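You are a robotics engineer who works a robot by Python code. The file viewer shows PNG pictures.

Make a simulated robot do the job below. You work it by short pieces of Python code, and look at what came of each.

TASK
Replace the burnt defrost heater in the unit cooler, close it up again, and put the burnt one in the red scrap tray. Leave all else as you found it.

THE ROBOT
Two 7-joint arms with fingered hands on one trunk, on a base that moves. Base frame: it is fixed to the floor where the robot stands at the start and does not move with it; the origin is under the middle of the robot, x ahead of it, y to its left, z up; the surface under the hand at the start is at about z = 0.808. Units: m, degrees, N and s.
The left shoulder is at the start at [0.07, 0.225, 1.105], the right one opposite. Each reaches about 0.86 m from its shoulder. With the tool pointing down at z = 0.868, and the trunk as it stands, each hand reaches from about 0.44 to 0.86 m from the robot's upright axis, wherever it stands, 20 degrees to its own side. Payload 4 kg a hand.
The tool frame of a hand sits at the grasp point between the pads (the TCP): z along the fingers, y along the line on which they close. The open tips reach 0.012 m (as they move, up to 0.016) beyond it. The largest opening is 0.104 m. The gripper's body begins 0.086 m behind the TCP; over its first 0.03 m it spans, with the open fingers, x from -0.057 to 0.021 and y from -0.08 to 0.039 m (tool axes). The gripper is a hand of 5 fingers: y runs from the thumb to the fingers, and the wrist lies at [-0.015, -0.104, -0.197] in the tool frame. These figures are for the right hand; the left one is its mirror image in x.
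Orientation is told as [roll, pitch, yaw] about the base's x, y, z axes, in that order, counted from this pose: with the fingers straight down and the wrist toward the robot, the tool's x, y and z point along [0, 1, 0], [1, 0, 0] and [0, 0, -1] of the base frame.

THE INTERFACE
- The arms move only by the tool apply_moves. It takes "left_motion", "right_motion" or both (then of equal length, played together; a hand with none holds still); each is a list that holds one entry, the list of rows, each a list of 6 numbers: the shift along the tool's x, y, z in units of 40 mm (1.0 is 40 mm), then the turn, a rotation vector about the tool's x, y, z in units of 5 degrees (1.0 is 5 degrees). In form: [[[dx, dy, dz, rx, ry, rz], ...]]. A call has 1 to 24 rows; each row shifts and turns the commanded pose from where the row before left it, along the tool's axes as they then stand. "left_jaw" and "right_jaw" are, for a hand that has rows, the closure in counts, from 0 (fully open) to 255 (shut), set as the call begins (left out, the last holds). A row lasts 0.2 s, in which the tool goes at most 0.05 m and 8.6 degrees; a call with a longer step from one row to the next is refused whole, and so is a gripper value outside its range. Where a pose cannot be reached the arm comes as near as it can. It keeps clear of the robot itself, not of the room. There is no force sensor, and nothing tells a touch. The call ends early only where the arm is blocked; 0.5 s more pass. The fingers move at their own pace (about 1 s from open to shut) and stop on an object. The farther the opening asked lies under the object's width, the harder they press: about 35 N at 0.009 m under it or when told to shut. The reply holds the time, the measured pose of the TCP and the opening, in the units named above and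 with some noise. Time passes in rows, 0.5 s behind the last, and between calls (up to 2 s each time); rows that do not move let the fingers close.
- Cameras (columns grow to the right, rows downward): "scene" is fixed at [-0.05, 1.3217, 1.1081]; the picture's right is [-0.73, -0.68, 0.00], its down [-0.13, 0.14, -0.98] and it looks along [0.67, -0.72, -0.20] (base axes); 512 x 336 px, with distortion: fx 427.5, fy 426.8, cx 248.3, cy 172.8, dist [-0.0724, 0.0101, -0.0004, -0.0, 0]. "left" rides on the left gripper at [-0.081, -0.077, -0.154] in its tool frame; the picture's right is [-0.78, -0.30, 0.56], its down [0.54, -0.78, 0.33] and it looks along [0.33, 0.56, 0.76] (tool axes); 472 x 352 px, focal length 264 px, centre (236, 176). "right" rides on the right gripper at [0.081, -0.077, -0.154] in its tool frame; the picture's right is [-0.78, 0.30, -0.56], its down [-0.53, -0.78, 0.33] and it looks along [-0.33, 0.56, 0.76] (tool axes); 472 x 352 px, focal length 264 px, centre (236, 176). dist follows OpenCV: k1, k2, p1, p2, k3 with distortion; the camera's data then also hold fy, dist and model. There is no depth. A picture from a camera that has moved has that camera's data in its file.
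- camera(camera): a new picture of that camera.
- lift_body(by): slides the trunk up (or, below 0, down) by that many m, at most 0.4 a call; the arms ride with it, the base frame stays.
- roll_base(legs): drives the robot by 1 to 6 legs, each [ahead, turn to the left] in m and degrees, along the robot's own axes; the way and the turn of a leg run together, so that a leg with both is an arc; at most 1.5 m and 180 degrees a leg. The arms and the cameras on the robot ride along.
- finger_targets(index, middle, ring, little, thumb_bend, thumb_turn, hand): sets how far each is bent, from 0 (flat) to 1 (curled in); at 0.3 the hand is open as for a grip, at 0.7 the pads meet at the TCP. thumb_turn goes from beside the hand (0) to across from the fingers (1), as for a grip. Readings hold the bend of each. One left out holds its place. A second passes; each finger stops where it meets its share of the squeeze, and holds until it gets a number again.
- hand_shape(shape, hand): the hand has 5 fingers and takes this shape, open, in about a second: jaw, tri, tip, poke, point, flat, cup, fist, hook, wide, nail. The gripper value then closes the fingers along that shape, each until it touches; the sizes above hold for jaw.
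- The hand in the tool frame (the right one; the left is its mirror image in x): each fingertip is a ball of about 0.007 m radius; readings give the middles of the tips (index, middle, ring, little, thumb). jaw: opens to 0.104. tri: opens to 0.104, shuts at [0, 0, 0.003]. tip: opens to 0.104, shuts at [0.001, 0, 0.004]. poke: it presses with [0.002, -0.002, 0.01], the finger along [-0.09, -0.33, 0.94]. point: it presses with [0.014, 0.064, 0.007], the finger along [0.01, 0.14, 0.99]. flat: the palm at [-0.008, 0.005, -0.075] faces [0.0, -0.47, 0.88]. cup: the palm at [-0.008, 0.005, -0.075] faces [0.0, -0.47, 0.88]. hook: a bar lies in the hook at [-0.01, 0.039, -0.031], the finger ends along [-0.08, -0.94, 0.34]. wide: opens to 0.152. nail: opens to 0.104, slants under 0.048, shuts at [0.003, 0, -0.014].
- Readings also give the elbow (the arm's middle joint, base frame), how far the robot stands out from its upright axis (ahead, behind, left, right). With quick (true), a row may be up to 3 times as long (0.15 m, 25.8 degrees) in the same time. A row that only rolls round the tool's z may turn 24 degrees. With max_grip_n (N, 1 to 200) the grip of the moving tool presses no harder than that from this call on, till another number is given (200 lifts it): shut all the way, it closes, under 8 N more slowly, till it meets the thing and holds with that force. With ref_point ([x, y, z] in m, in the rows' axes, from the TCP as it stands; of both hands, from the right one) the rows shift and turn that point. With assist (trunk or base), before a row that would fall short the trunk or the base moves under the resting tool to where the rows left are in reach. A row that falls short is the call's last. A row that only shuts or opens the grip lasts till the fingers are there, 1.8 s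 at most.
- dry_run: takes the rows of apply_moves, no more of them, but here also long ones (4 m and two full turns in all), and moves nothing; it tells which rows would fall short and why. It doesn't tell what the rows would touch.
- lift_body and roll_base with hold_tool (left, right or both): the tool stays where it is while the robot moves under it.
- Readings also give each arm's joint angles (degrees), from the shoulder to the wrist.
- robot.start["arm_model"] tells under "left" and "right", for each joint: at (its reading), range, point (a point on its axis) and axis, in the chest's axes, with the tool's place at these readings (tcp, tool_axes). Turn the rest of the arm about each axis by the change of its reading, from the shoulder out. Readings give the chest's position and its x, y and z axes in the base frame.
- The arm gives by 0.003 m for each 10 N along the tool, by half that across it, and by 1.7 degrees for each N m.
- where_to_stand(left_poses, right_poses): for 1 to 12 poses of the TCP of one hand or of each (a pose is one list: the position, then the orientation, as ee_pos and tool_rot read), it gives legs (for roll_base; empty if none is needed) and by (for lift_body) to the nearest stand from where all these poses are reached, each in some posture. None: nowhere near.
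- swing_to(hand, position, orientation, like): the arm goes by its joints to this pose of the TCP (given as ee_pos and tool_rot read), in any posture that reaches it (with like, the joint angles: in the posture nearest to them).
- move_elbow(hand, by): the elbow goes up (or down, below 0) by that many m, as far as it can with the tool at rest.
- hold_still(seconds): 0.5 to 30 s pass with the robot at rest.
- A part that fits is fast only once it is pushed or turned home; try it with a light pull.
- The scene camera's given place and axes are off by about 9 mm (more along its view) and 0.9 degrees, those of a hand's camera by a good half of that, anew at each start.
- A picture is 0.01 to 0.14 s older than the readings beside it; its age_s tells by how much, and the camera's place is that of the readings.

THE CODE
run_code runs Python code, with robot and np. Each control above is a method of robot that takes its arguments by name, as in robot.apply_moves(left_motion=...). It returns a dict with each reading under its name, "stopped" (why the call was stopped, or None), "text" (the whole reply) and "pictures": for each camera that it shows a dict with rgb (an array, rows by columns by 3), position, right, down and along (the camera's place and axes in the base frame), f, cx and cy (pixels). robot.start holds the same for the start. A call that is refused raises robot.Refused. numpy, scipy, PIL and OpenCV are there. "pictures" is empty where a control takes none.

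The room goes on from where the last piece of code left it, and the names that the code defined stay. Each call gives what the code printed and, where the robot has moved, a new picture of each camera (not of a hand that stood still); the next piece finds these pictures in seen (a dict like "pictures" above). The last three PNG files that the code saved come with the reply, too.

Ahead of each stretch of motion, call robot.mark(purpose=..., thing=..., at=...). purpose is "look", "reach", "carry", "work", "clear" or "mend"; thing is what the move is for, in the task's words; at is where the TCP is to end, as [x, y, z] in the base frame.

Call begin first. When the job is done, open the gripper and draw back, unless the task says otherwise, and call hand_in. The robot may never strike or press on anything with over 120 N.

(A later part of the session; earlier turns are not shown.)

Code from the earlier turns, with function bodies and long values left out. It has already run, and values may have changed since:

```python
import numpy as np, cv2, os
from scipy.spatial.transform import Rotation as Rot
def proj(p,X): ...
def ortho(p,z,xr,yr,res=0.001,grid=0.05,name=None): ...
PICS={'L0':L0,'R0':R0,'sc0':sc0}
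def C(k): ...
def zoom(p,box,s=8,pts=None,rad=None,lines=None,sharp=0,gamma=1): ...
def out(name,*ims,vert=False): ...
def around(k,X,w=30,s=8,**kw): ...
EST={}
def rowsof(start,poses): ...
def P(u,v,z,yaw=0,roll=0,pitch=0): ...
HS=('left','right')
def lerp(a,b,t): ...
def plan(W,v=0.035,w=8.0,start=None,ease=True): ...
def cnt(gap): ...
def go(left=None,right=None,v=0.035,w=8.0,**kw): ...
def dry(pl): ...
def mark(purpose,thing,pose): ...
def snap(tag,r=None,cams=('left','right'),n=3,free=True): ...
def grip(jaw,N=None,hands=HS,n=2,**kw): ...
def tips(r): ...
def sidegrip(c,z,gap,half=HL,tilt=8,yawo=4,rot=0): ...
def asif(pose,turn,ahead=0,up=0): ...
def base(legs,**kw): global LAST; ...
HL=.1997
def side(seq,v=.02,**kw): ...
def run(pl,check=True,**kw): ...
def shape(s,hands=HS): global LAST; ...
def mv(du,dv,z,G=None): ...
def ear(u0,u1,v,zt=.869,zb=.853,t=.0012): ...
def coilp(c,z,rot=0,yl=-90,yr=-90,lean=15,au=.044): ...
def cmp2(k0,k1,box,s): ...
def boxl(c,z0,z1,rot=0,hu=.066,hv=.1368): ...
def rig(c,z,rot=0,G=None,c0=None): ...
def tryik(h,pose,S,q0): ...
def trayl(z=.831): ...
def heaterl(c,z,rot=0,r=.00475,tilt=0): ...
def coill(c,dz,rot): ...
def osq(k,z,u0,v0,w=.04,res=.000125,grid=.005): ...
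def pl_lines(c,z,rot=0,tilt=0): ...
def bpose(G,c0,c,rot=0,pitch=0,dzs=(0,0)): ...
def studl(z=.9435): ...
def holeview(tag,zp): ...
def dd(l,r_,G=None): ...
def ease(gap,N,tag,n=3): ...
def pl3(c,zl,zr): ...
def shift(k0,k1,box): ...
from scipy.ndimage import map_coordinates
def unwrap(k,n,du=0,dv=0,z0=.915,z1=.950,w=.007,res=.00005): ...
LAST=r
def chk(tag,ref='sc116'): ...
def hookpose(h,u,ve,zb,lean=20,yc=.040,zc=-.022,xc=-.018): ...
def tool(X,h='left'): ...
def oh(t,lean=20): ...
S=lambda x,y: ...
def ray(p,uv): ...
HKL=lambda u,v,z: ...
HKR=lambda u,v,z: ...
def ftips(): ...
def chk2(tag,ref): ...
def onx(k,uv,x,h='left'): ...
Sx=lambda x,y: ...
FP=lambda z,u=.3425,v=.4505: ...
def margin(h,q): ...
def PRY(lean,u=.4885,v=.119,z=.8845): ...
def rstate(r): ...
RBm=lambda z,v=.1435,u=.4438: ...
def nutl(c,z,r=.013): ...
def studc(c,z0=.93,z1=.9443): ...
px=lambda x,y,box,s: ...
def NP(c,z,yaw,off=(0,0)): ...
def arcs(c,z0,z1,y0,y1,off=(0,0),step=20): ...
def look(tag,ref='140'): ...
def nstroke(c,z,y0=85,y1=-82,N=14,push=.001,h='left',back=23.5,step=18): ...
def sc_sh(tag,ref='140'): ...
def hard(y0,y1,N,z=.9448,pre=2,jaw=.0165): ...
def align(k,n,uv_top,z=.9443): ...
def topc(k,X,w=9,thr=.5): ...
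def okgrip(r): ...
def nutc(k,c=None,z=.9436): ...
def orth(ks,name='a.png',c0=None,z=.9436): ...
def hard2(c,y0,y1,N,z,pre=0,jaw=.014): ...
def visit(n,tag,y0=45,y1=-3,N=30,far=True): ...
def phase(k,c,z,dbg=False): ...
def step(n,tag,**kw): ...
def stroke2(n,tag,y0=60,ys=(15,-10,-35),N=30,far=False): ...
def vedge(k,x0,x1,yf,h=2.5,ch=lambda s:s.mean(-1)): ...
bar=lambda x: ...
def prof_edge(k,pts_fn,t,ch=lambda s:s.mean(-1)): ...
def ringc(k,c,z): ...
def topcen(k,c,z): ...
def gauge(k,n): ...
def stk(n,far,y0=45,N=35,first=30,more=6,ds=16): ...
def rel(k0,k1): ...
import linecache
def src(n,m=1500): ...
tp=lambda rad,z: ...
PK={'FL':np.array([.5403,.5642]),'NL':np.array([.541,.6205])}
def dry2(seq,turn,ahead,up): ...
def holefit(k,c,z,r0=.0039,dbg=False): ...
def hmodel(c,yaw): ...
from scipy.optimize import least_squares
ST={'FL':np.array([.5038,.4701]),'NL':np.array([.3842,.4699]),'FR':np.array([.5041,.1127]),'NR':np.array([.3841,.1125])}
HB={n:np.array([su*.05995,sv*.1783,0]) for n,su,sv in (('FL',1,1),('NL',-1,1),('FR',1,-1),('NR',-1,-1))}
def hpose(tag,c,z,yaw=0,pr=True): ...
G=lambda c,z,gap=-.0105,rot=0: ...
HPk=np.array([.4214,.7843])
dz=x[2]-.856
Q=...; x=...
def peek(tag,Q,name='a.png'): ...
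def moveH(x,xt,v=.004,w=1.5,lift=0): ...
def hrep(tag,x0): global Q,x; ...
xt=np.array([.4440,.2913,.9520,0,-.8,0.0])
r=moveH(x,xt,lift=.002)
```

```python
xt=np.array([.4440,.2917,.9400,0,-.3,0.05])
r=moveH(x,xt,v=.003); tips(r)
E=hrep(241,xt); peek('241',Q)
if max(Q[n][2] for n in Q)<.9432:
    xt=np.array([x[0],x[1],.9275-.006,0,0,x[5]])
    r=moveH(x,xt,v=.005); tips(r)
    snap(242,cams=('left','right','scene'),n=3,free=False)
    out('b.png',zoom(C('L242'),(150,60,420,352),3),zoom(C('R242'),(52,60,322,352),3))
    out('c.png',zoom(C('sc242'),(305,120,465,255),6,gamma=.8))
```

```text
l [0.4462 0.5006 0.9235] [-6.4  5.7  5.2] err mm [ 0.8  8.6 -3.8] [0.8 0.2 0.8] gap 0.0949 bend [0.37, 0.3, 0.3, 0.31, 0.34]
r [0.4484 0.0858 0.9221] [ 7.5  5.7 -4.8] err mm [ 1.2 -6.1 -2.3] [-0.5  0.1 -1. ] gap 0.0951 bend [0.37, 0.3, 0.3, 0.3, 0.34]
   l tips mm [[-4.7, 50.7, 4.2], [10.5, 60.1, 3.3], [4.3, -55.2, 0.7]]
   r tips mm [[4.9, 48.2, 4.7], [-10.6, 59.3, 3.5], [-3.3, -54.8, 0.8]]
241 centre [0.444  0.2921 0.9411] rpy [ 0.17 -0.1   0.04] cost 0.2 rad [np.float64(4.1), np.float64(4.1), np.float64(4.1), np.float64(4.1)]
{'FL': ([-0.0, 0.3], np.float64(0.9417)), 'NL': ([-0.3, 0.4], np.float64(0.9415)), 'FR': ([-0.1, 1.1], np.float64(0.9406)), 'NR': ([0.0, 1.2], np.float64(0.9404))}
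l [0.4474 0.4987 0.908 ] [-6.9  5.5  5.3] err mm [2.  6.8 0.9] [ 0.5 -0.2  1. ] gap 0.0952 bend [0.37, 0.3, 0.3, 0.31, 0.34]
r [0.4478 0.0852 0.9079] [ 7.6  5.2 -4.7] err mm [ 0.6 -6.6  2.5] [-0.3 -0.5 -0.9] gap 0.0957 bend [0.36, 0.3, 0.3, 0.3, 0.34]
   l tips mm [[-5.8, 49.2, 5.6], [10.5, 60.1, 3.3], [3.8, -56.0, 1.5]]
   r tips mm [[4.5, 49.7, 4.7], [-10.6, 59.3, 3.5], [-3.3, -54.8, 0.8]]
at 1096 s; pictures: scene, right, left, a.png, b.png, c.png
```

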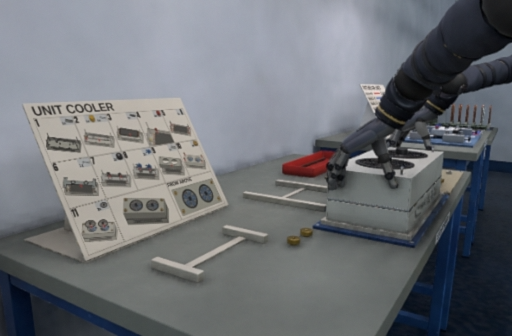

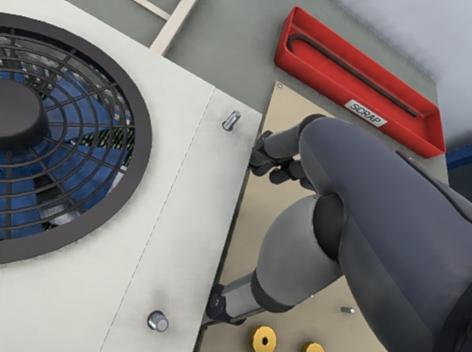

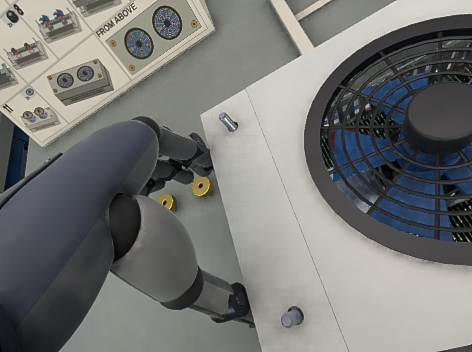

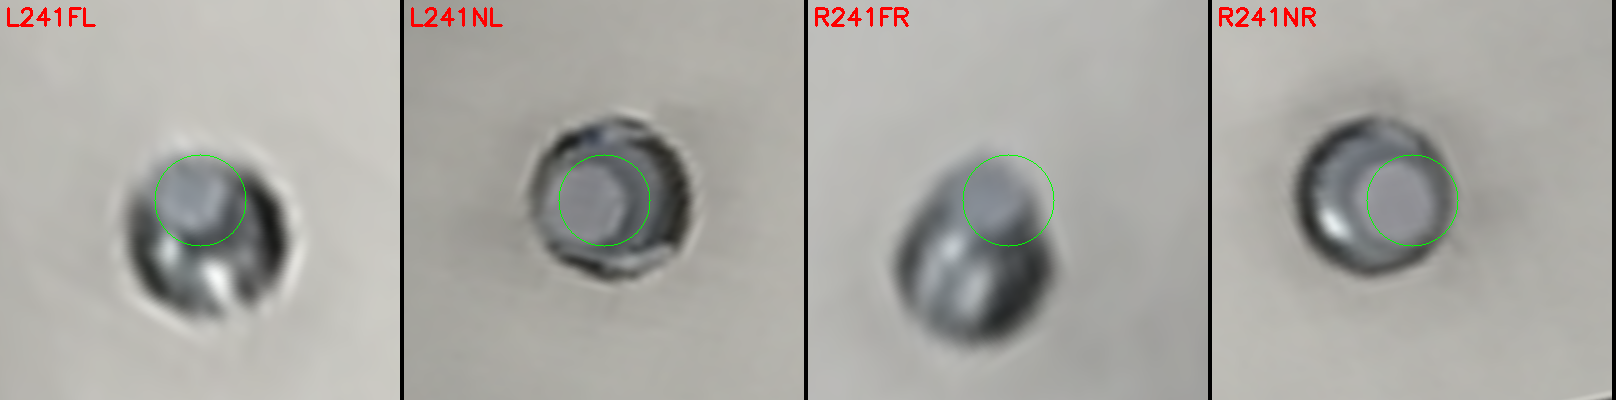

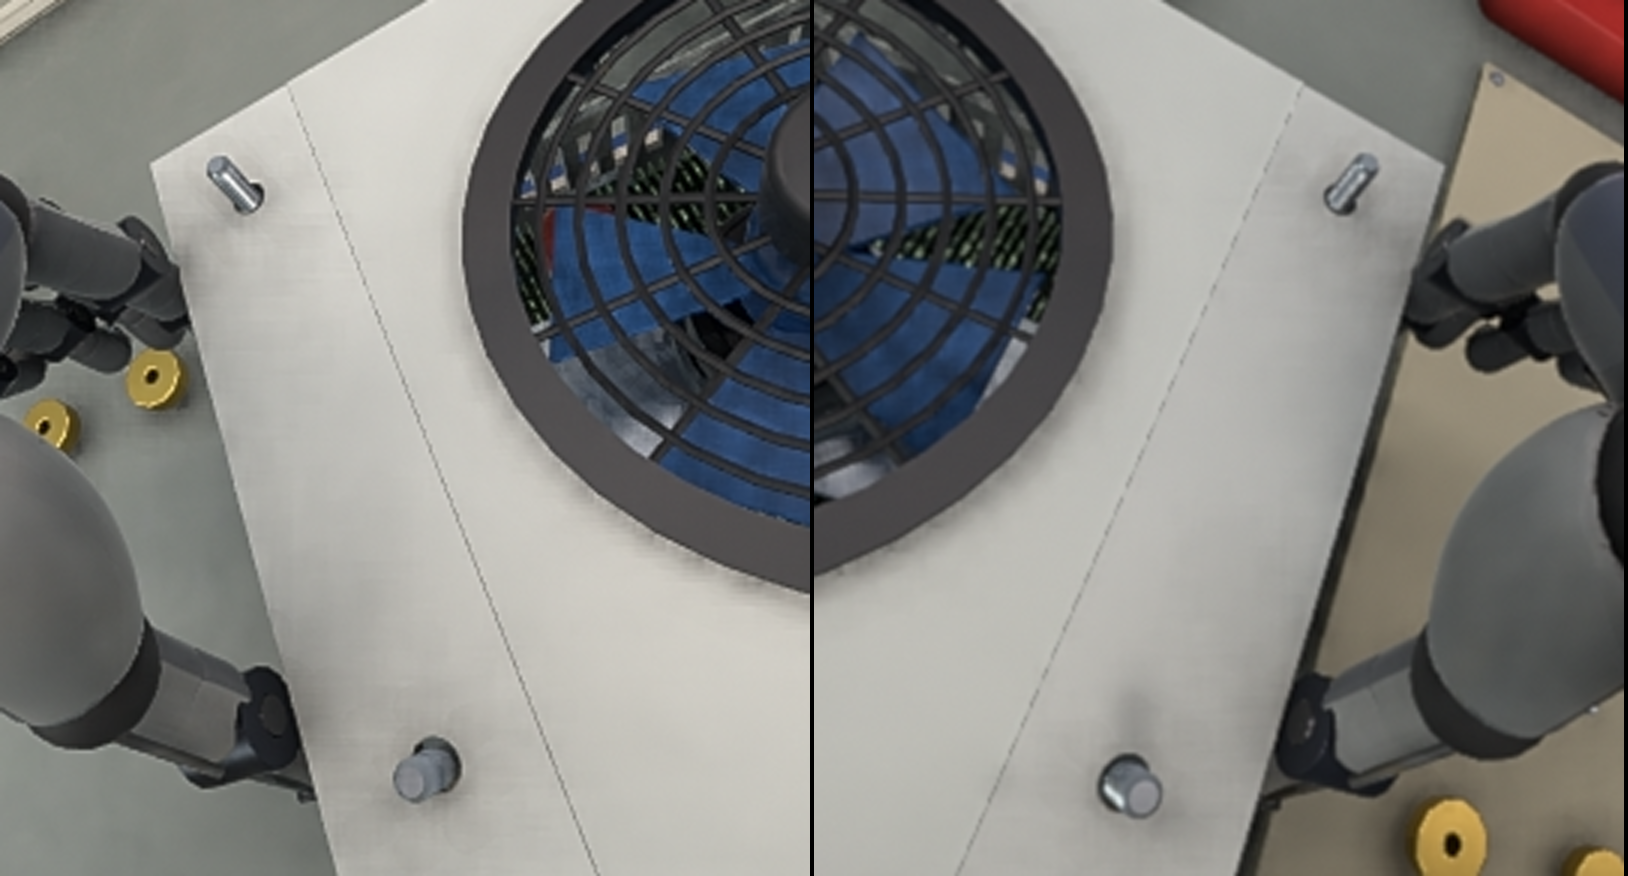

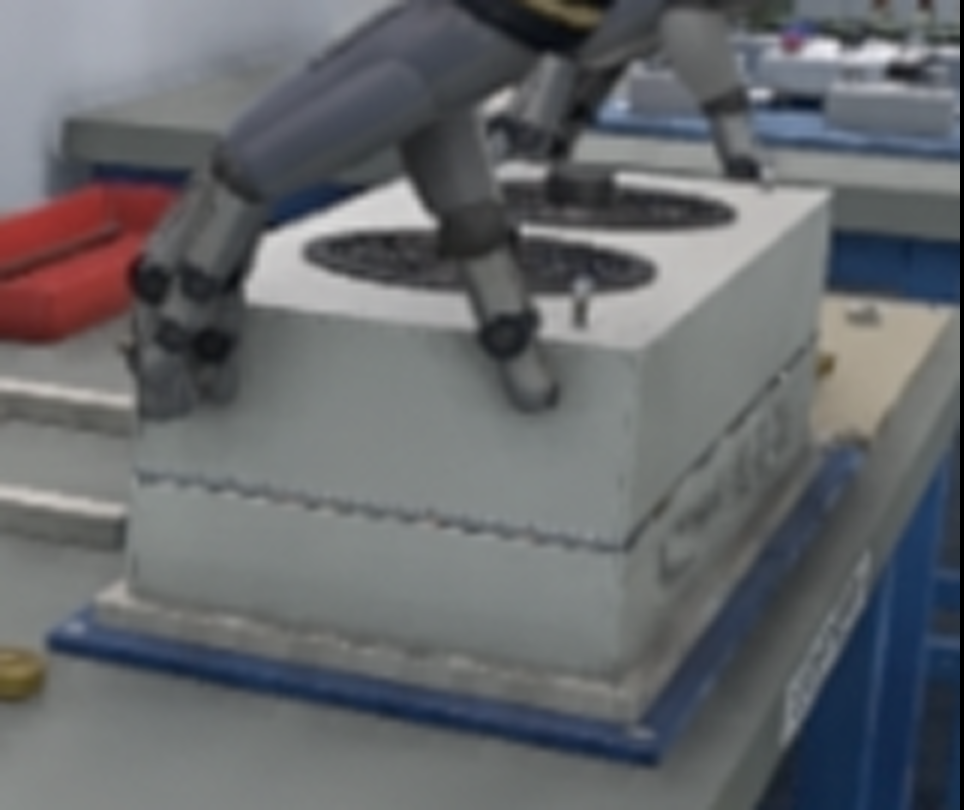

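```python
mark('clear','housing of the unit cooler',(EST['right'][0]+[0,-.02,.003],EST['right'][1]))
r=run(plan({h:[(EST[h][0]+[0,s*.019,.003],EST[h][1])] for h,s in (('left',1),('right',-1))},v=.007)); tips(r)
snap(243,cams=('left','right','scene'),n=5,free=False)
for nm,b in (('cornerNL',(402,168,420,186)),('cornerNR',(434,146,449,160)),('seam',(385,202,415,214)),('guardL',(355,156,372,168)),('base',(400,232,424,248))):
    for ref in ('sc31','sc33'):
        try: print(nm,ref,shift(ref,'sc243',b),end='; ')
        except Exception: print(nm,ref,'x',end='; ')
    print()
out('c.png',zoom(C('sc243'),(318,135,455,250),6,gamma=.8),zoom(C('sc31'),(318,135,455,250),6,gamma=.8))
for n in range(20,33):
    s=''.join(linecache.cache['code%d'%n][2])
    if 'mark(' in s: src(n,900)
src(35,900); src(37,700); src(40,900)
```

```text
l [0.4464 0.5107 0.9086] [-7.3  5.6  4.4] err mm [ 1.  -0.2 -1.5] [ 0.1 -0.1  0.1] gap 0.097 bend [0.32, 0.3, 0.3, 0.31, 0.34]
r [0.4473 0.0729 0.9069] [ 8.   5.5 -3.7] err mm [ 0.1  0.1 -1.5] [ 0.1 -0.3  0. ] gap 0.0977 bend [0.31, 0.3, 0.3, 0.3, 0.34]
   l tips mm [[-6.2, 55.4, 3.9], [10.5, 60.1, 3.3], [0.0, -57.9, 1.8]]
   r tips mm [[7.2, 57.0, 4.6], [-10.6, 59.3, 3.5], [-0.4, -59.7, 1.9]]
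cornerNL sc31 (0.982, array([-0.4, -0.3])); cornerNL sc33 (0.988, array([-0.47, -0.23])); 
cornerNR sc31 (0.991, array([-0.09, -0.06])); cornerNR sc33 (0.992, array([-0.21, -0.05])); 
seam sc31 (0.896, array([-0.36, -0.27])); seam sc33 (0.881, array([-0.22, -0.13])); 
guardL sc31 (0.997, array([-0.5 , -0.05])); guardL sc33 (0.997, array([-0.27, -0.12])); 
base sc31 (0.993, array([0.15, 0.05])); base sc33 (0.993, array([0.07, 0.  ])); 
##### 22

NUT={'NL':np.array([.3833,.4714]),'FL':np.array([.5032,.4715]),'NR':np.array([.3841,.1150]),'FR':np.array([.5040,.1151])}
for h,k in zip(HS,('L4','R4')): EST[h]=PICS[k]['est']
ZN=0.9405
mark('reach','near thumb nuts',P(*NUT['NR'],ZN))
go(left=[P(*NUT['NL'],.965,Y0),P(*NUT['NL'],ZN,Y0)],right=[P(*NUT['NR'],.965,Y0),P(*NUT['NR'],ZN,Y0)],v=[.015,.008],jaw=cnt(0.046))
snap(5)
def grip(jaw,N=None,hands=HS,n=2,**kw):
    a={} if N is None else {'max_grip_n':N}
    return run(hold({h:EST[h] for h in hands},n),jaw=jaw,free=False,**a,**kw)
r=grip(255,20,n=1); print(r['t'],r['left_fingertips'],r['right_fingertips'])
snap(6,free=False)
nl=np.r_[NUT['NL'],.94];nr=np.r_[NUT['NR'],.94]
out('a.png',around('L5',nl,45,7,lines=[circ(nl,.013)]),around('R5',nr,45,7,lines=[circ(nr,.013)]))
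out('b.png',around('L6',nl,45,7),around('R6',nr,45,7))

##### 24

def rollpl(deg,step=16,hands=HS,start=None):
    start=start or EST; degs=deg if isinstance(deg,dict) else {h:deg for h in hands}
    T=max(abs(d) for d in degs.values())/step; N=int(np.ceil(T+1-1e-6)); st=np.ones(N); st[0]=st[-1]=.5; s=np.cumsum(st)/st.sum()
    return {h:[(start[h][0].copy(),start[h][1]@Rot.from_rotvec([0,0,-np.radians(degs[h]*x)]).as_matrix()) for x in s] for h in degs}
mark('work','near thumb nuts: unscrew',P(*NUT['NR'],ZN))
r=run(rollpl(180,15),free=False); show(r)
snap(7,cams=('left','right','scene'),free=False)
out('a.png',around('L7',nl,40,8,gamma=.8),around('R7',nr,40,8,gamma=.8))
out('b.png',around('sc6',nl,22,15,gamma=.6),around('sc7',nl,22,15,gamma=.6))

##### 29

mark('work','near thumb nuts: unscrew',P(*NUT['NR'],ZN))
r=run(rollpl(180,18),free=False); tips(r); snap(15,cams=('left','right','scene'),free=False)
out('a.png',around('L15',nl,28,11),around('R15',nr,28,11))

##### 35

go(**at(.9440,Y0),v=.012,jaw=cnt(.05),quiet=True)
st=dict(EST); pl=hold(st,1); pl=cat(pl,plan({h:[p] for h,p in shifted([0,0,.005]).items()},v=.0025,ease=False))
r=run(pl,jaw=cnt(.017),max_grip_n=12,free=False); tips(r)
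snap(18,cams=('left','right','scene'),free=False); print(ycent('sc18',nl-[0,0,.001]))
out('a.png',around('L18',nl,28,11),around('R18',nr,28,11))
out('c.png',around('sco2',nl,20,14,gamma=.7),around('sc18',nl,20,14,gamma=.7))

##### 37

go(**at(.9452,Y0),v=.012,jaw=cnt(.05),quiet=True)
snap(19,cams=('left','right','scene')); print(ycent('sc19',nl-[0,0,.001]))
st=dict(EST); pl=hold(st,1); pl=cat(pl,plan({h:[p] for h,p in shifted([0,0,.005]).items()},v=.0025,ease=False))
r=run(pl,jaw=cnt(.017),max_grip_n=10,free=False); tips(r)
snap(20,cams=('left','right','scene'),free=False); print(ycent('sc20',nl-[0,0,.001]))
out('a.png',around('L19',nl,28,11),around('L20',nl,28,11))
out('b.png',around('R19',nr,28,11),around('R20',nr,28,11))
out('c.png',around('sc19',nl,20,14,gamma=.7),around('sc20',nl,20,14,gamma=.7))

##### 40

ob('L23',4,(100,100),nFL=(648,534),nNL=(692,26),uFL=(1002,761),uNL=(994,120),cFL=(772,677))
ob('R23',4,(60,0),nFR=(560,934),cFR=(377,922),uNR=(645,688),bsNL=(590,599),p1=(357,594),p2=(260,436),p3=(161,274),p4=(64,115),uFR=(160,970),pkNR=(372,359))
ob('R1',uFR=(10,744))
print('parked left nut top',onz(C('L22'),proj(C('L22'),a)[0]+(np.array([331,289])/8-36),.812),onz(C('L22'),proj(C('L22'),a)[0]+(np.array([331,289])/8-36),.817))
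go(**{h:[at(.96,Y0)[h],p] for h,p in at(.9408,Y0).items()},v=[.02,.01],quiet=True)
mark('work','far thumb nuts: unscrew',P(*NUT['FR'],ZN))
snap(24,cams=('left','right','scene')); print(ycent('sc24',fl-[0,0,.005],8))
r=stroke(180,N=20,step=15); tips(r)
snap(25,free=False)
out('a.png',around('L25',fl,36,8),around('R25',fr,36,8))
at 1098 s; pictures: scene, right, left, c.png
```

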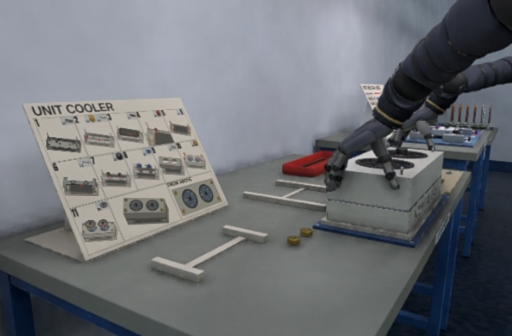

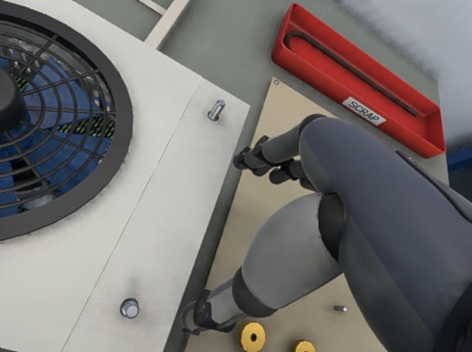

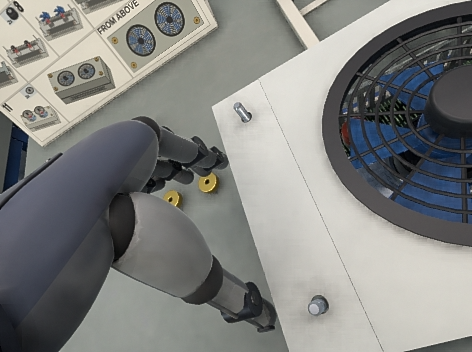

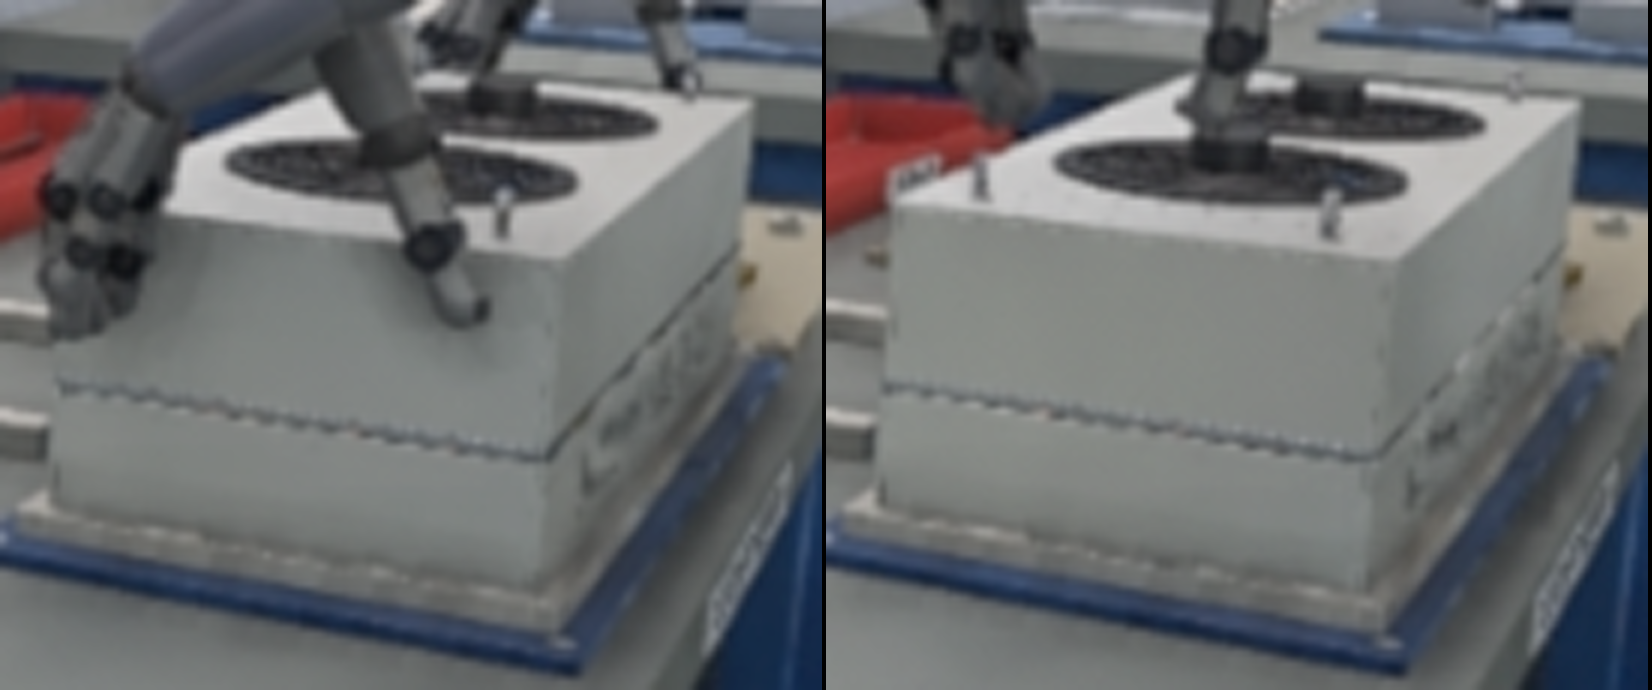

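```python
for n,c,k,z in (('FL',PK['FL'],'L243',.812),('FR',np.array([.3855,-.011]),'R243',.8207),('FR',np.array([.3855,-.011]),'R242',.8207),('FR',np.array([.3855,-.011]),'R240',.8207),('NR',np.array([.386,-.073]),'R224',.8207)):
    print(n,k,np.round(nutc(k,c,z),4))
def dseq(W,v=.05,w=8.4):
    for h in W:
        pl=plan({h:W[h]},v,w); print(h,len(pl[h]),end=' '); dry(pl)
PK['FR']=np.array([.3855,-.011]); PK['NR']=np.array([.386,-.073])
up=lambda h:(EST[h][0]+[0,0,.03],EST[h][1])
dseq({'left':[up('left'),P(*PK['FL'],.90,-15),P(*PK['FL'],.813,-15),P(*PK['FL'],.97,-15),P(*ST['FL'],.95,35),P(*ST['FL'],.941,-40),P(*ST['FL'],.941,-115)],
      'right':[up('right'),P(*PK['FR'],.90,0),P(*PK['FR'],.821,0),P(*PK['FR'],.97,0),P(*ST['FR'],.95,35),P(*ST['FR'],.941,-40),P(*ST['FR'],.941,-115)]})
dseq({'left':[up('left'),P(*PK['NL'],.90,-15),P(*PK['NL'],.813,-15),P(*PK['NL'],.97,-15),P(*ST['NL'],.95,50),P(*ST['NL'],.941,-10),P(*ST['NL'],.941,-70)],
      'right':[up('right'),P(*PK['NR'],.90,0),P(*PK['NR'],.821,0),P(*PK['NR'],.97,0),P(*ST['NR'],.95,10),P(*ST['NR'],.941,-60),P(*ST['NR'],.941,-120)]})
print(LAST['chest position'],LAST['left_joint angles'],LAST['right_joint angles'])
```

```text
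FL L243 [0.5401 0.5649]
FR R243 [ 0.3851 -0.0156]
FR R242 [ 0.3855 -0.0146]
FR R240 [ 0.3854 -0.0142]
NR R224 [ 0.386 -0.073]
left 33 every row is in reach
right 31 every row is in reach
left 32 every row is in reach
right 29 right hand would fall short: row 9, 10, 11, 12, 13, 14, 15, 16, 17, 18, 19, 20, 21, 22, 23, 24 (row 9: joint 4 at its end (1 is at the shoulder); short by 0.021 m and 1.0 degrees; another posture of the arm reaches the last pose; with assist the robot looks for a place from which the rows are in reach)
[-0.0979, 0.2906, 1.1761] [97.0, 38.0, -110.3, 112.0, 58.8, -56.3, 79.7] [76.2, 89.6, -90.5, 132.9, -127.9, 60.6, -105.3]
at 1100 s; pictures: scene
```

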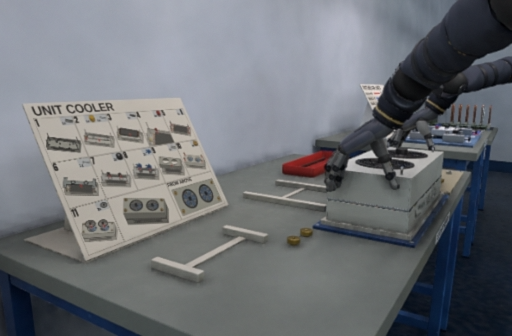

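```python
PK['FR']=np.array([.3854,-.0145])
A={'left':[P(*PK['FL'],.90,-15),P(*PK['FL'],.813,-15),P(*PK['FL'],.97,-15),P(*ST['FL'],.95,35),P(*ST['FL'],.941,-40),P(*ST['FL'],.941,-115)],
   'right':[P(*PK['FR'],.90,0),P(*PK['FR'],.821,0),P(*PK['FR'],.97,0),P(*ST['FR'],.95,35),P(*ST['FR'],.941,-40),P(*ST['FR'],.941,-115)]}
Bq={'left':[P(*PK['NL'],.90,-15),P(*PK['NL'],.813,-15),P(*PK['NL'],.97,-15),P(*ST['NL'],.95,50),P(*ST['NL'],.941,-10),P(*ST['NL'],.941,-70)],
   'right':[P(*PK['NR'],.90,0),P(*PK['NR'],.821,0),P(*PK['NR'],.97,0),P(*ST['NR'],.95,10),P(*ST['NR'],.941,-60),P(*ST['NR'],.941,-120)]}
def dshort(pl):
    n=len(next(iter(pl.values()))); idx=np.unique(np.round(np.linspace(0,n-1,min(n,24))).astype(int))
    t=robot.dry_run(**{h+'_motion':[rowsof(EST[h],[pl[h][i] for i in idx])] for h in pl})['text']
    return 'ok' if 'every row is in reach' in t else t[:170]
for t,upz in ((-14,0),(-14,.04),(-14,.07),(0,.07)):
    for S in (A,Bq):
        for h in HS: print(t,upz,h,dshort(plan({h:[up(h)]+[asif(p,t,0,upz) for p in S[h]]},.05,8.4)))
```

```text
-14 0 left ok
-14 0 right ok
-14 0 left ok
-14 0 right ok
-14 0.04 left ok
-14 0.04 right ok
-14 0.04 left ok
-14 0.04 right ok
-14 0.07 left ok
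-14 0.07 right ok
-14 0.07 left ok
-14 0.07 right ok
0 0.07 left ok
0 0.07 right ok
0 0.07 left ok
0 0.07 right right hand would fall short: row 11, 12, 13, 14, 15, 16, 17, 18, 19 (row 11: joint 4 at its end (1 is at the shoulder); short by 0.065 m and 0.0 degrees; another posture
at 1103 s; pictures: scene
```

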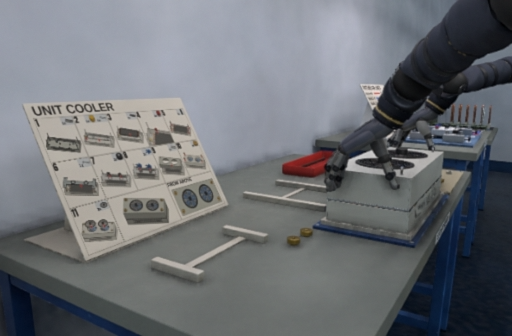

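```python
for h in HS: EST[h]=lerp(EST[h],PICS[h[0].upper()+'243']['est'],.8)
PK['FL']=np.array([.5402,.5645])
pre={'left':asif(P(*PK['FL'],.96,-15),-14),'right':asif(P(*PK['FR'],.985,0),-14)}; print({h:pre[h][0] for h in HS})
mark('reach','far thumb nuts',P(*PK['FR'],.8225,0))
r=go(left=[(EST['left'][0]+[0,.02,.04],EST['left'][1]),pre['left']],right=[(EST['right'][0]+[0,-.002,.06],EST['right'][1]),pre['right']],v=[.025,.035],quiet=True)
r=base([[0,-14]]); shape('tri')
r=go(left=[P(*PK['FL'],.89,-15),P(*PK['FL'],.838,-15)],right=[P(*PK['FR'],.90,0),P(*PK['FR'],.846,0)],v=[.03,.02],jaw=cnt(.042),max_grip_n=12)
snap(244,cams=('left','right','scene'),n=4)
for h,n,z in (('left','FL',.812),('right','FR',.8207)):
    k=h[0].upper()+'244'; print(n,np.round(nutc(k,PK[n],z),4),np.round((PICS[k]['est'][0]-EST[h][0])*1000,1))
def nutview(items,name='a.png',w=.02):
    ims=[]
    for k,c,z in items:
        im=ortho(C(k),z,(c[0]-w,c[0]+w),(c[1]-w,c[1]+w),res=w/250,grid=0)[:500,:500]; im=np.ascontiguousarray((255*(im/255.)**.75).astype(np.uint8))
        cv2.drawMarker(im,(250,250),(255,0,0),0,24,1); cv2.circle(im,(250,250),int(.013/w*250),(0,255,0),1); cv2.putText(im,k+' z%.4f'%z,(5,25),0,.8,(255,0,0),2); ims.append(im)
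    out(name,*ims)
nutview([('L244',PK['FL'],.812),('R244',PK['FR'],.8207)])
```

```text
{'left': array([0.4599, 0.6974, 0.96  ]), 'right': array([0.4497, 0.0982, 0.985 ])}
l [0.5407 0.5638 0.9606] err [0.2 0.5 0.7]
r [ 0.3849 -0.0154  0.9838] err [ 0.  -0.  -1.2]
base [-0.0414  0.3035  1.1759] -0.13 None
left [0.31, 0.3, 0.93, 0.93, 0.3, 0.97] [[-9.2, 58.9, 2.7], [9.2, 58.9, 4.0], [24.9, -7.7, -51.5], [37.4, -9.2, -57.3], [-0.6, -60.5, 1.4]]
right [0.3, 0.3, 0.94, 0.92, 0.35, 0.98] [[9.2, 58.1, 3.5], [-8.7, 58.6, 4.5], [-25.2, -7.4, -52.6], [-35.6, -8.6, -55.1], [0.6, -59.0, 1.1]]
l [0.5389 0.5657 0.8379] [ -0.3   0.2 -15.2] err mm [-1.3  1.2 -0.1] [-0.2  0.3 -0.2] gap 0.0417 bend [0.54, 0.54, 0.95, 0.96, 0.54]
r [ 0.3866 -0.0149  0.8457] [-0.   0.3  0. ] err mm [ 1.2 -0.4 -0.3] [-0.   0.3  0. ] gap 0.0417 bend [0.54, 0.54, 0.95, 0.96, 0.54]
code227:6: RuntimeWarning: invalid value encountered in scalar divide
  w=m*(((X-cx)**2+(Y-cy)**2)<45**2); cx,cy=(w*X).sum()/w.sum(),(w*Y).sum()/w.sum()
FL [nan nan] [-0.3  0.3  0.1]
FR [nan nan] [ 0.3 -0.3 -0.3]
at 1111 s; pictures: scene, right, left, a.png
```

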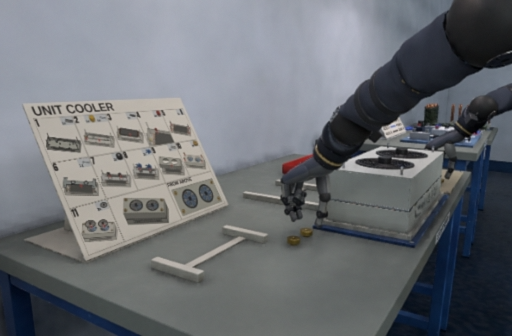

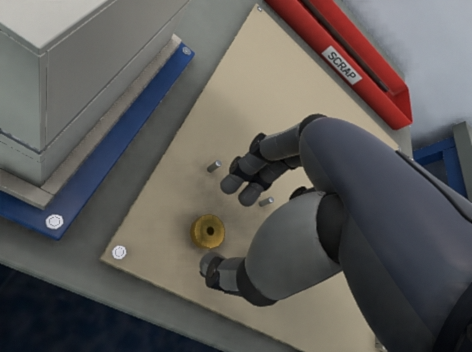

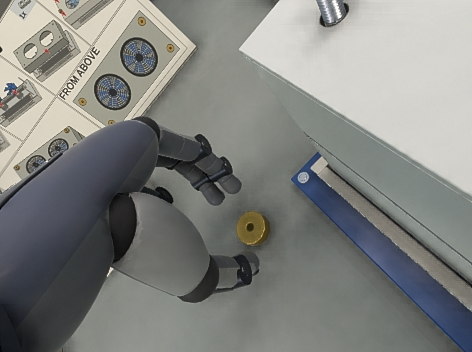

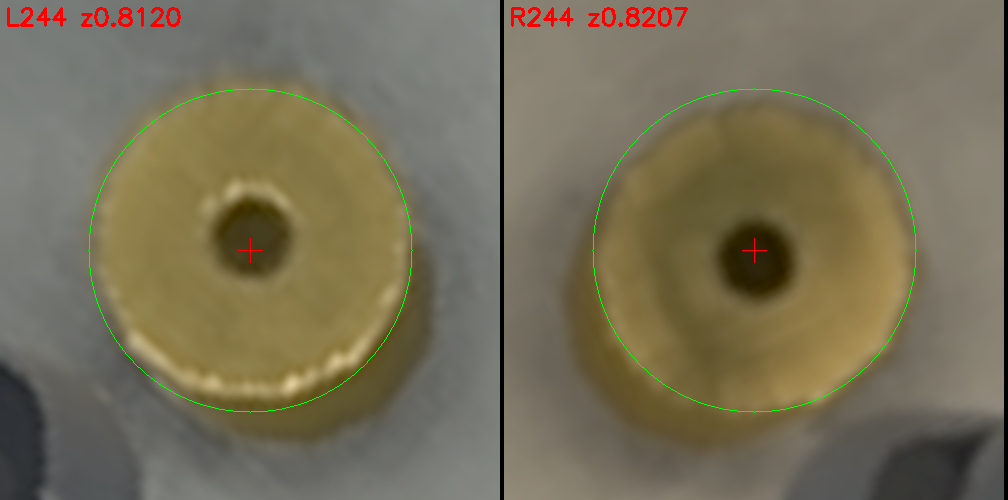

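```python
for h in HS: EST[h]=PICS[h[0].upper()+'244']['est']
PK['FL']=np.array([.5412,.5644]); PK['FR']=np.array([.3847,-.0147])
ST={'FL':np.array([.5039,.4705]),'NL':np.array([.3842,.4703]),'FR':np.array([.5042,.1131]),'NR':np.array([.3841,.1130])}
r=go(left=P(*PK['FL'],.8122,-28),right=P(*PK['FR'],.8210,0),v=.012,quiet=True)
r=grip(cnt(.018),N=12,n=2); tips(r)
mark('carry','far thumb nuts',P(*ST['FR'],.945,0))
r=go(left=[P(*PK['FL'],.83,-28),P(.541,.562,.93,-20),P(.525,.52,.98,10),P(*ST['FL'],.972,35)],
     right=[P(*PK['FR'],.84,0),P(.40,-.005,.94,5),P(.46,.06,.985,22),P(*ST['FR'],.972,35)],v=[.012,.03,.03,.02],free=False); tips(r)
snap(245,cams=('left','right','scene'),n=5,free=False)
def bore(k,z,c):
    p=C(k); g=cv2.cvtColor(p['rgb'],cv2.COLOR_RGB2GRAY).astype(float); res=.0001; U,V=np.meshgrid(np.arange(-.009,.00901,res),np.arange(-.009,.00901,res),indexing='ij')
    uv=proj(p,np.c_[c[0]+U.ravel(),c[1]+V.ravel(),np.full(U.size,z)]); im=map_coordinates(g,[uv[:,1],uv[:,0]],order=1).reshape(U.shape)
    rr=np.hypot(*np.mgrid[-45:46,-45:46])*res; K=(rr<.0029)/(rr<.0029).sum()-((rr>.0035)&(rr<.0045))/((rr>.0035)&(rr<.0045)).sum()
    s=cv2.filter2D(im,-1,K)[45:-45,45:-45]; i,j=np.unravel_index(s.argmin(),s.shape); return np.array([c[0]+U[i+45,j+45],c[1]+V[i+45,j+45]])
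it=[]
for h,n in (('left','FL'),('right','FR')):
    k=h[0].upper()+'245'; E=PICS[k]['est']; b=bore(k,E[0][2],E[0][:2]); print(n,np.round((E[0]-EST[h][0])*1000,1),'bore-TCP',np.round((b-E[0][:2])*1000,1),'bore-stud',np.round((b-ST[n])*1000,1))
    it+=[(k,ST[n],E[0][2]),(k,ST[n],.9443)]
nutview(it,w=.016)
out('b.png',*[around('sc245',np.r_[ST[n],.955],16,22,gamma=.7) for n in ('FL','FR')])
```

```text
l [0.5412 0.5643 0.8113] [  0.    0.1 -27.9] err mm [-0.   0.  -0.7] [0.  0.1 0.1] gap 0.0203 bend [0.62, 0.63, 1.0, 1.0, 0.63]
r [ 0.3853 -0.0134  0.8194] [-0.2 -0.4  0.1] err mm [ 0.5  0.9 -1.3] [-0.1 -0.3  0.1] gap 0.0221 bend [0.63, 0.63, 1.0, 1.0, 0.61]
   l tips mm [[-8.4, 18.3, 4.0], [9.3, 15.2, 3.0], [0.2, -14.9, 1.6]]
   r tips mm [[9.0, 16.4, 3.7], [-9.2, 16.1, 3.3], [0.4, -16.6, 2.0]]
l [0.504  0.4691 0.9715] [ 0.3 -0.4 34.8] err mm [ 0.1 -1.4 -0.5] [ 0.5 -0.2 -0.2] gap 0.0206 bend [0.62, 0.64, 1.0, 1.0, 0.63]
r [0.5037 0.1135 0.9724] [ 0.1 -0.4 35. ] err mm [-0.5  0.4  0.4] [ 0.3 -0.3  0. ] gap 0.0199 bend [0.63, 0.63, 1.0, 1.0, 0.62]
   l tips mm [[-8.4, 18.3, 4.0], [6.9, 16.5, 3.0], [0.2, -14.9, 1.6]]
   r tips mm [[10.1, 16.4, 3.9], [-8.7, 16.0, 3.4], [0.4, -17.9, 3.1]]
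FL [ 0.3 -1.6  0.7] bore-TCP [3.1 0.7] bore-stud [ 3.4 -0.9]
FR [-0.7  0.3  0.7] bore-TCP [-0.1  0.2] bore-stud [-0.8  0.5]
at 1118 s; pictures: scene, right, left, b.png
```

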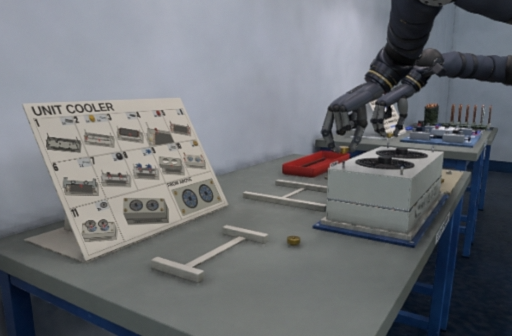

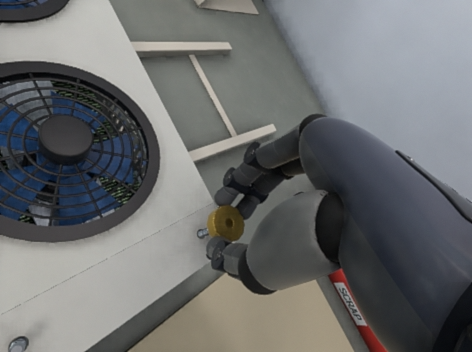

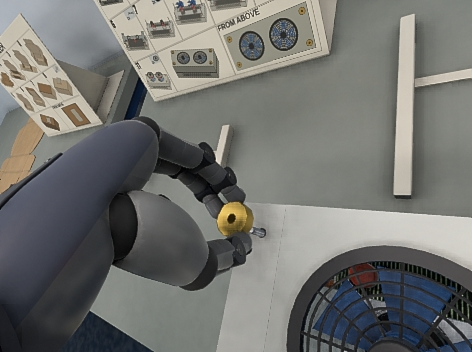

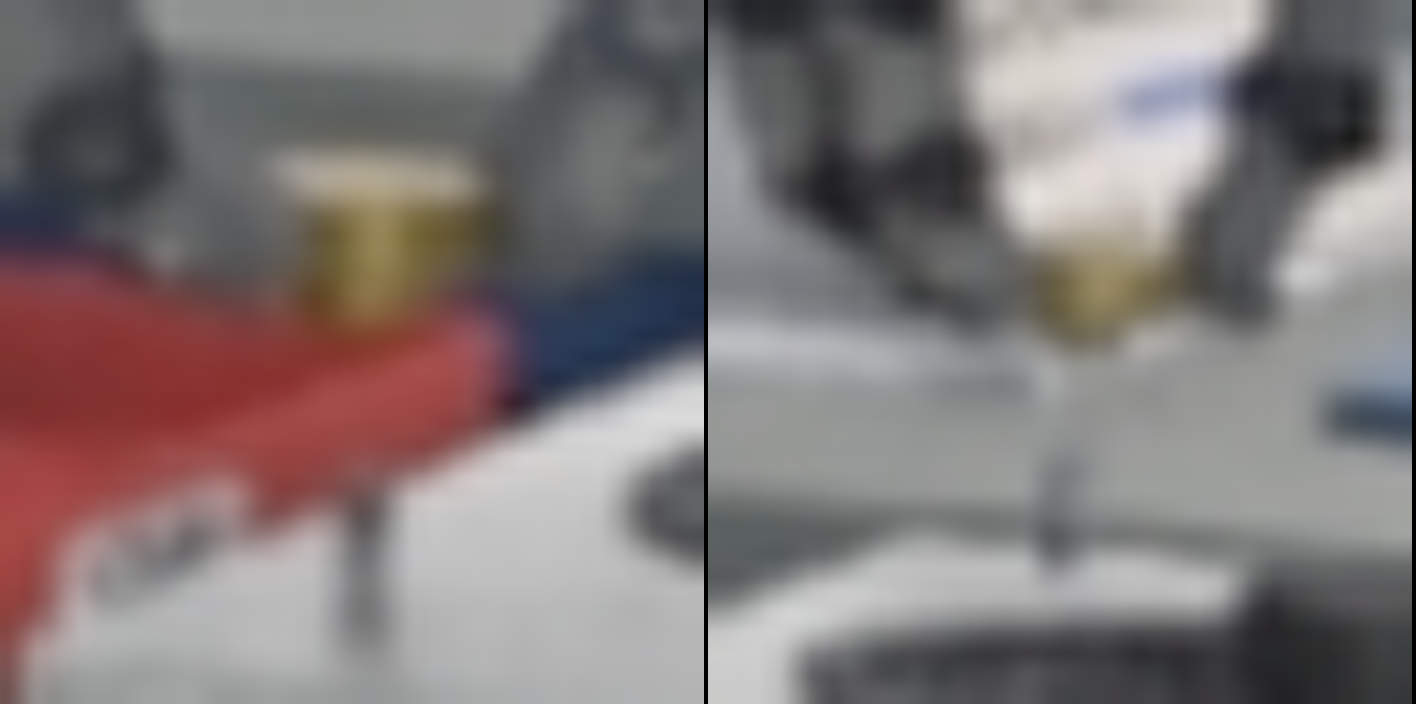

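```python
def nutview(items,name='a.png',w=.02,px=400):
    ims=[]
    for k,c,z in items:
        im=ortho(C(k),z,(c[0]-w,c[0]+w),(c[1]-w,c[1]+w),res=2*w/px,grid=0)[:px,:px]; im=np.ascontiguousarray((255*(im/255.)**.75).astype(np.uint8))
        cv2.drawMarker(im,(px//2,px//2),(255,0,0),0,24,1); cv2.circle(im,(px//2,px//2),int(.013/w*px/2),(0,255,0),1); cv2.circle(im,(px//2,px//2),int(.0025/w*px/2),(0,255,0),1); cv2.putText(im,k+' z%.4f'%z,(5,25),0,.8,(255,0,0),2); ims.append(im)
    out(name,*ims)
it=[]
for h,n,dz in (('left','FL',.0007),('right','FR',.0012)):
    k=h[0].upper()+'245'; E=PICS[k]['est']; b=bore(k,E[0][2]+dz,E[0][:2]); print(n,'bore-stud',np.round((b-ST[n])*1000,1))
    it+=[(k,ST[n],E[0][2]+dz),(k,ST[n],.9443)]
nutview(it,w=.016)
out('b.png',zoom(C('L245'),(205,190,285,255),10,gamma=.8,lines=studc(ST['FL'])),zoom(C('R245'),(180,190,260,255),10,gamma=.8,lines=studc(ST['FR'])))
```

```text
FL bore-stud [ 3.3 -1.5]
FR bore-stud [-1.7  0.6]
at 1118 s; pictures: a.png, b.png
```

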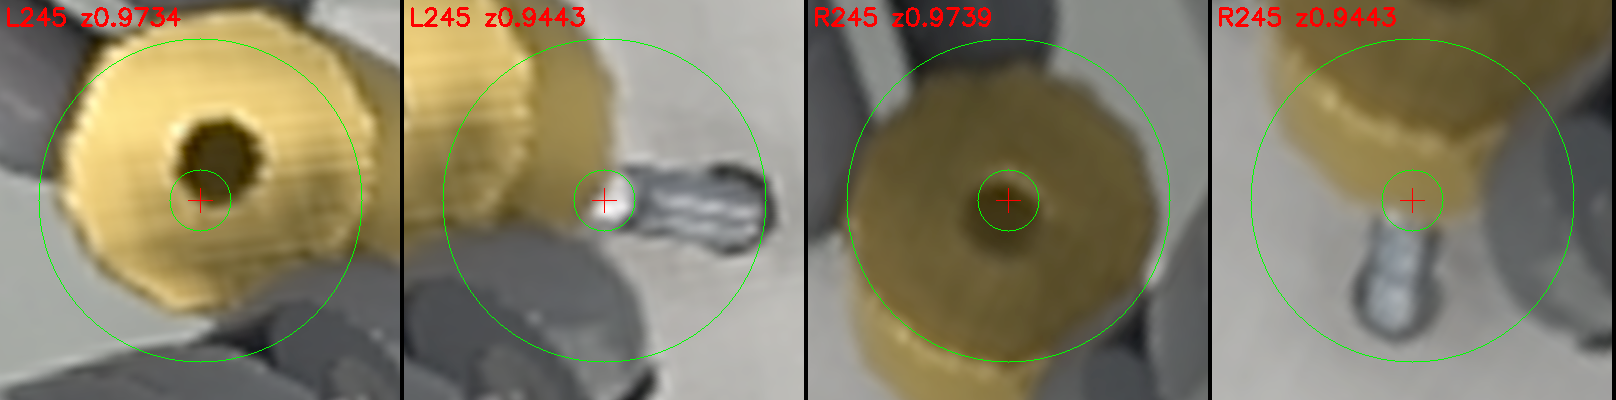

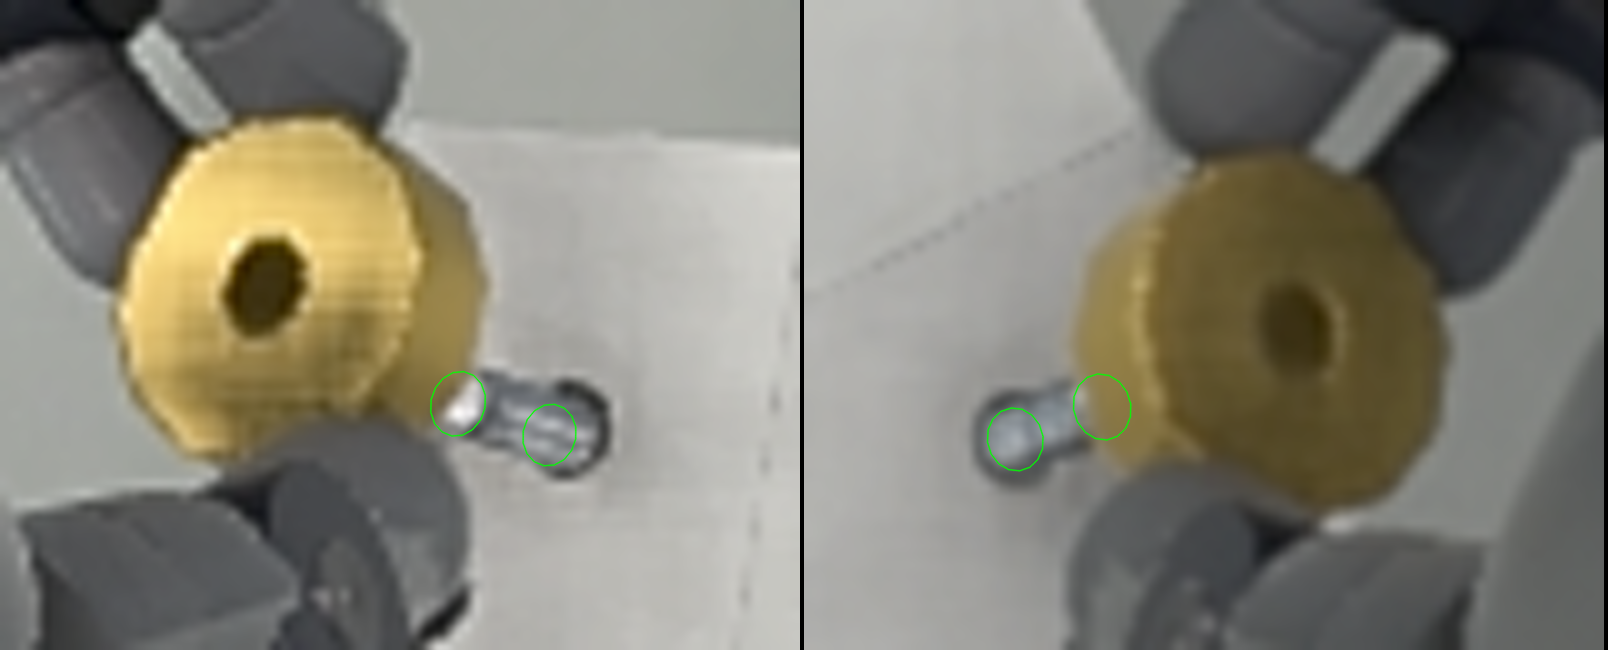

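```python
ST['FL']=ST['FL']+[.0002,-.0003]; ST['FR']=ST['FR']+[0,.0003]
OF={}; DZ={'left':.0007,'right':.0012}; CUR={'left':'FL','right':'FR'}
def takebore(tag):
    for h in HS:
        k=h[0].upper()+tag; E=PICS[k]['est']; b=bore(k,E[0][2]+DZ[h],E[0][:2]); OF[h]=(E[1].T@np.r_[b-E[0][:2],0])[:2]; EST[h]=E; print(h,np.round(OF[h]*1000,1))
takebore('245')
NN=lambda h,ztop,yaw:NP(ST[CUR[h]],ztop-DZ[h],yaw,OF[h])
r=run(plan({h:[NN(h,.962,35),NN(h,.951,35)] for h in HS},v=[.008,.004]),free=False); tips(r)
snap(246,cams=('left','right','scene'),n=4,free=False)
nutview([(h[0].upper()+'246',ST[CUR[h]],.951) for h in HS],w=.018)
out('b.png',*[around('sc246',np.r_[ST[n],.945],14,22,gamma=.7) for n in ('FL','FR')])
```

```text
left [-1.6  2.5]
right [ 0.8 -0.6]
l [0.5012 0.4706 0.949 ] [-0.3  0.  35.2] err mm [ 0.1  0.5 -1.3] [-0.2 -0.2  0.2] gap 0.0207 bend [0.62, 0.64, 1.0, 1.0, 0.63]
r [0.5043 0.1128 0.9496] [ 0.1  0.1 35. ] err mm [-0.9 -0.3 -0.2] [ 0.   0.1 -0. ] gap 0.0198 bend [0.63, 0.64, 1.0, 1.0, 0.62]
   l tips mm [[-8.4, 18.3, 4.0], [6.9, 16.5, 3.0], [0.2, -14.9, 1.6]]
   r tips mm [[10.1, 16.4, 3.9], [-8.6, 15.9, 2.9], [0.0, -17.2, 3.4]]
at 1120 s; pictures: scene, right, left, a.png, b.png
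```

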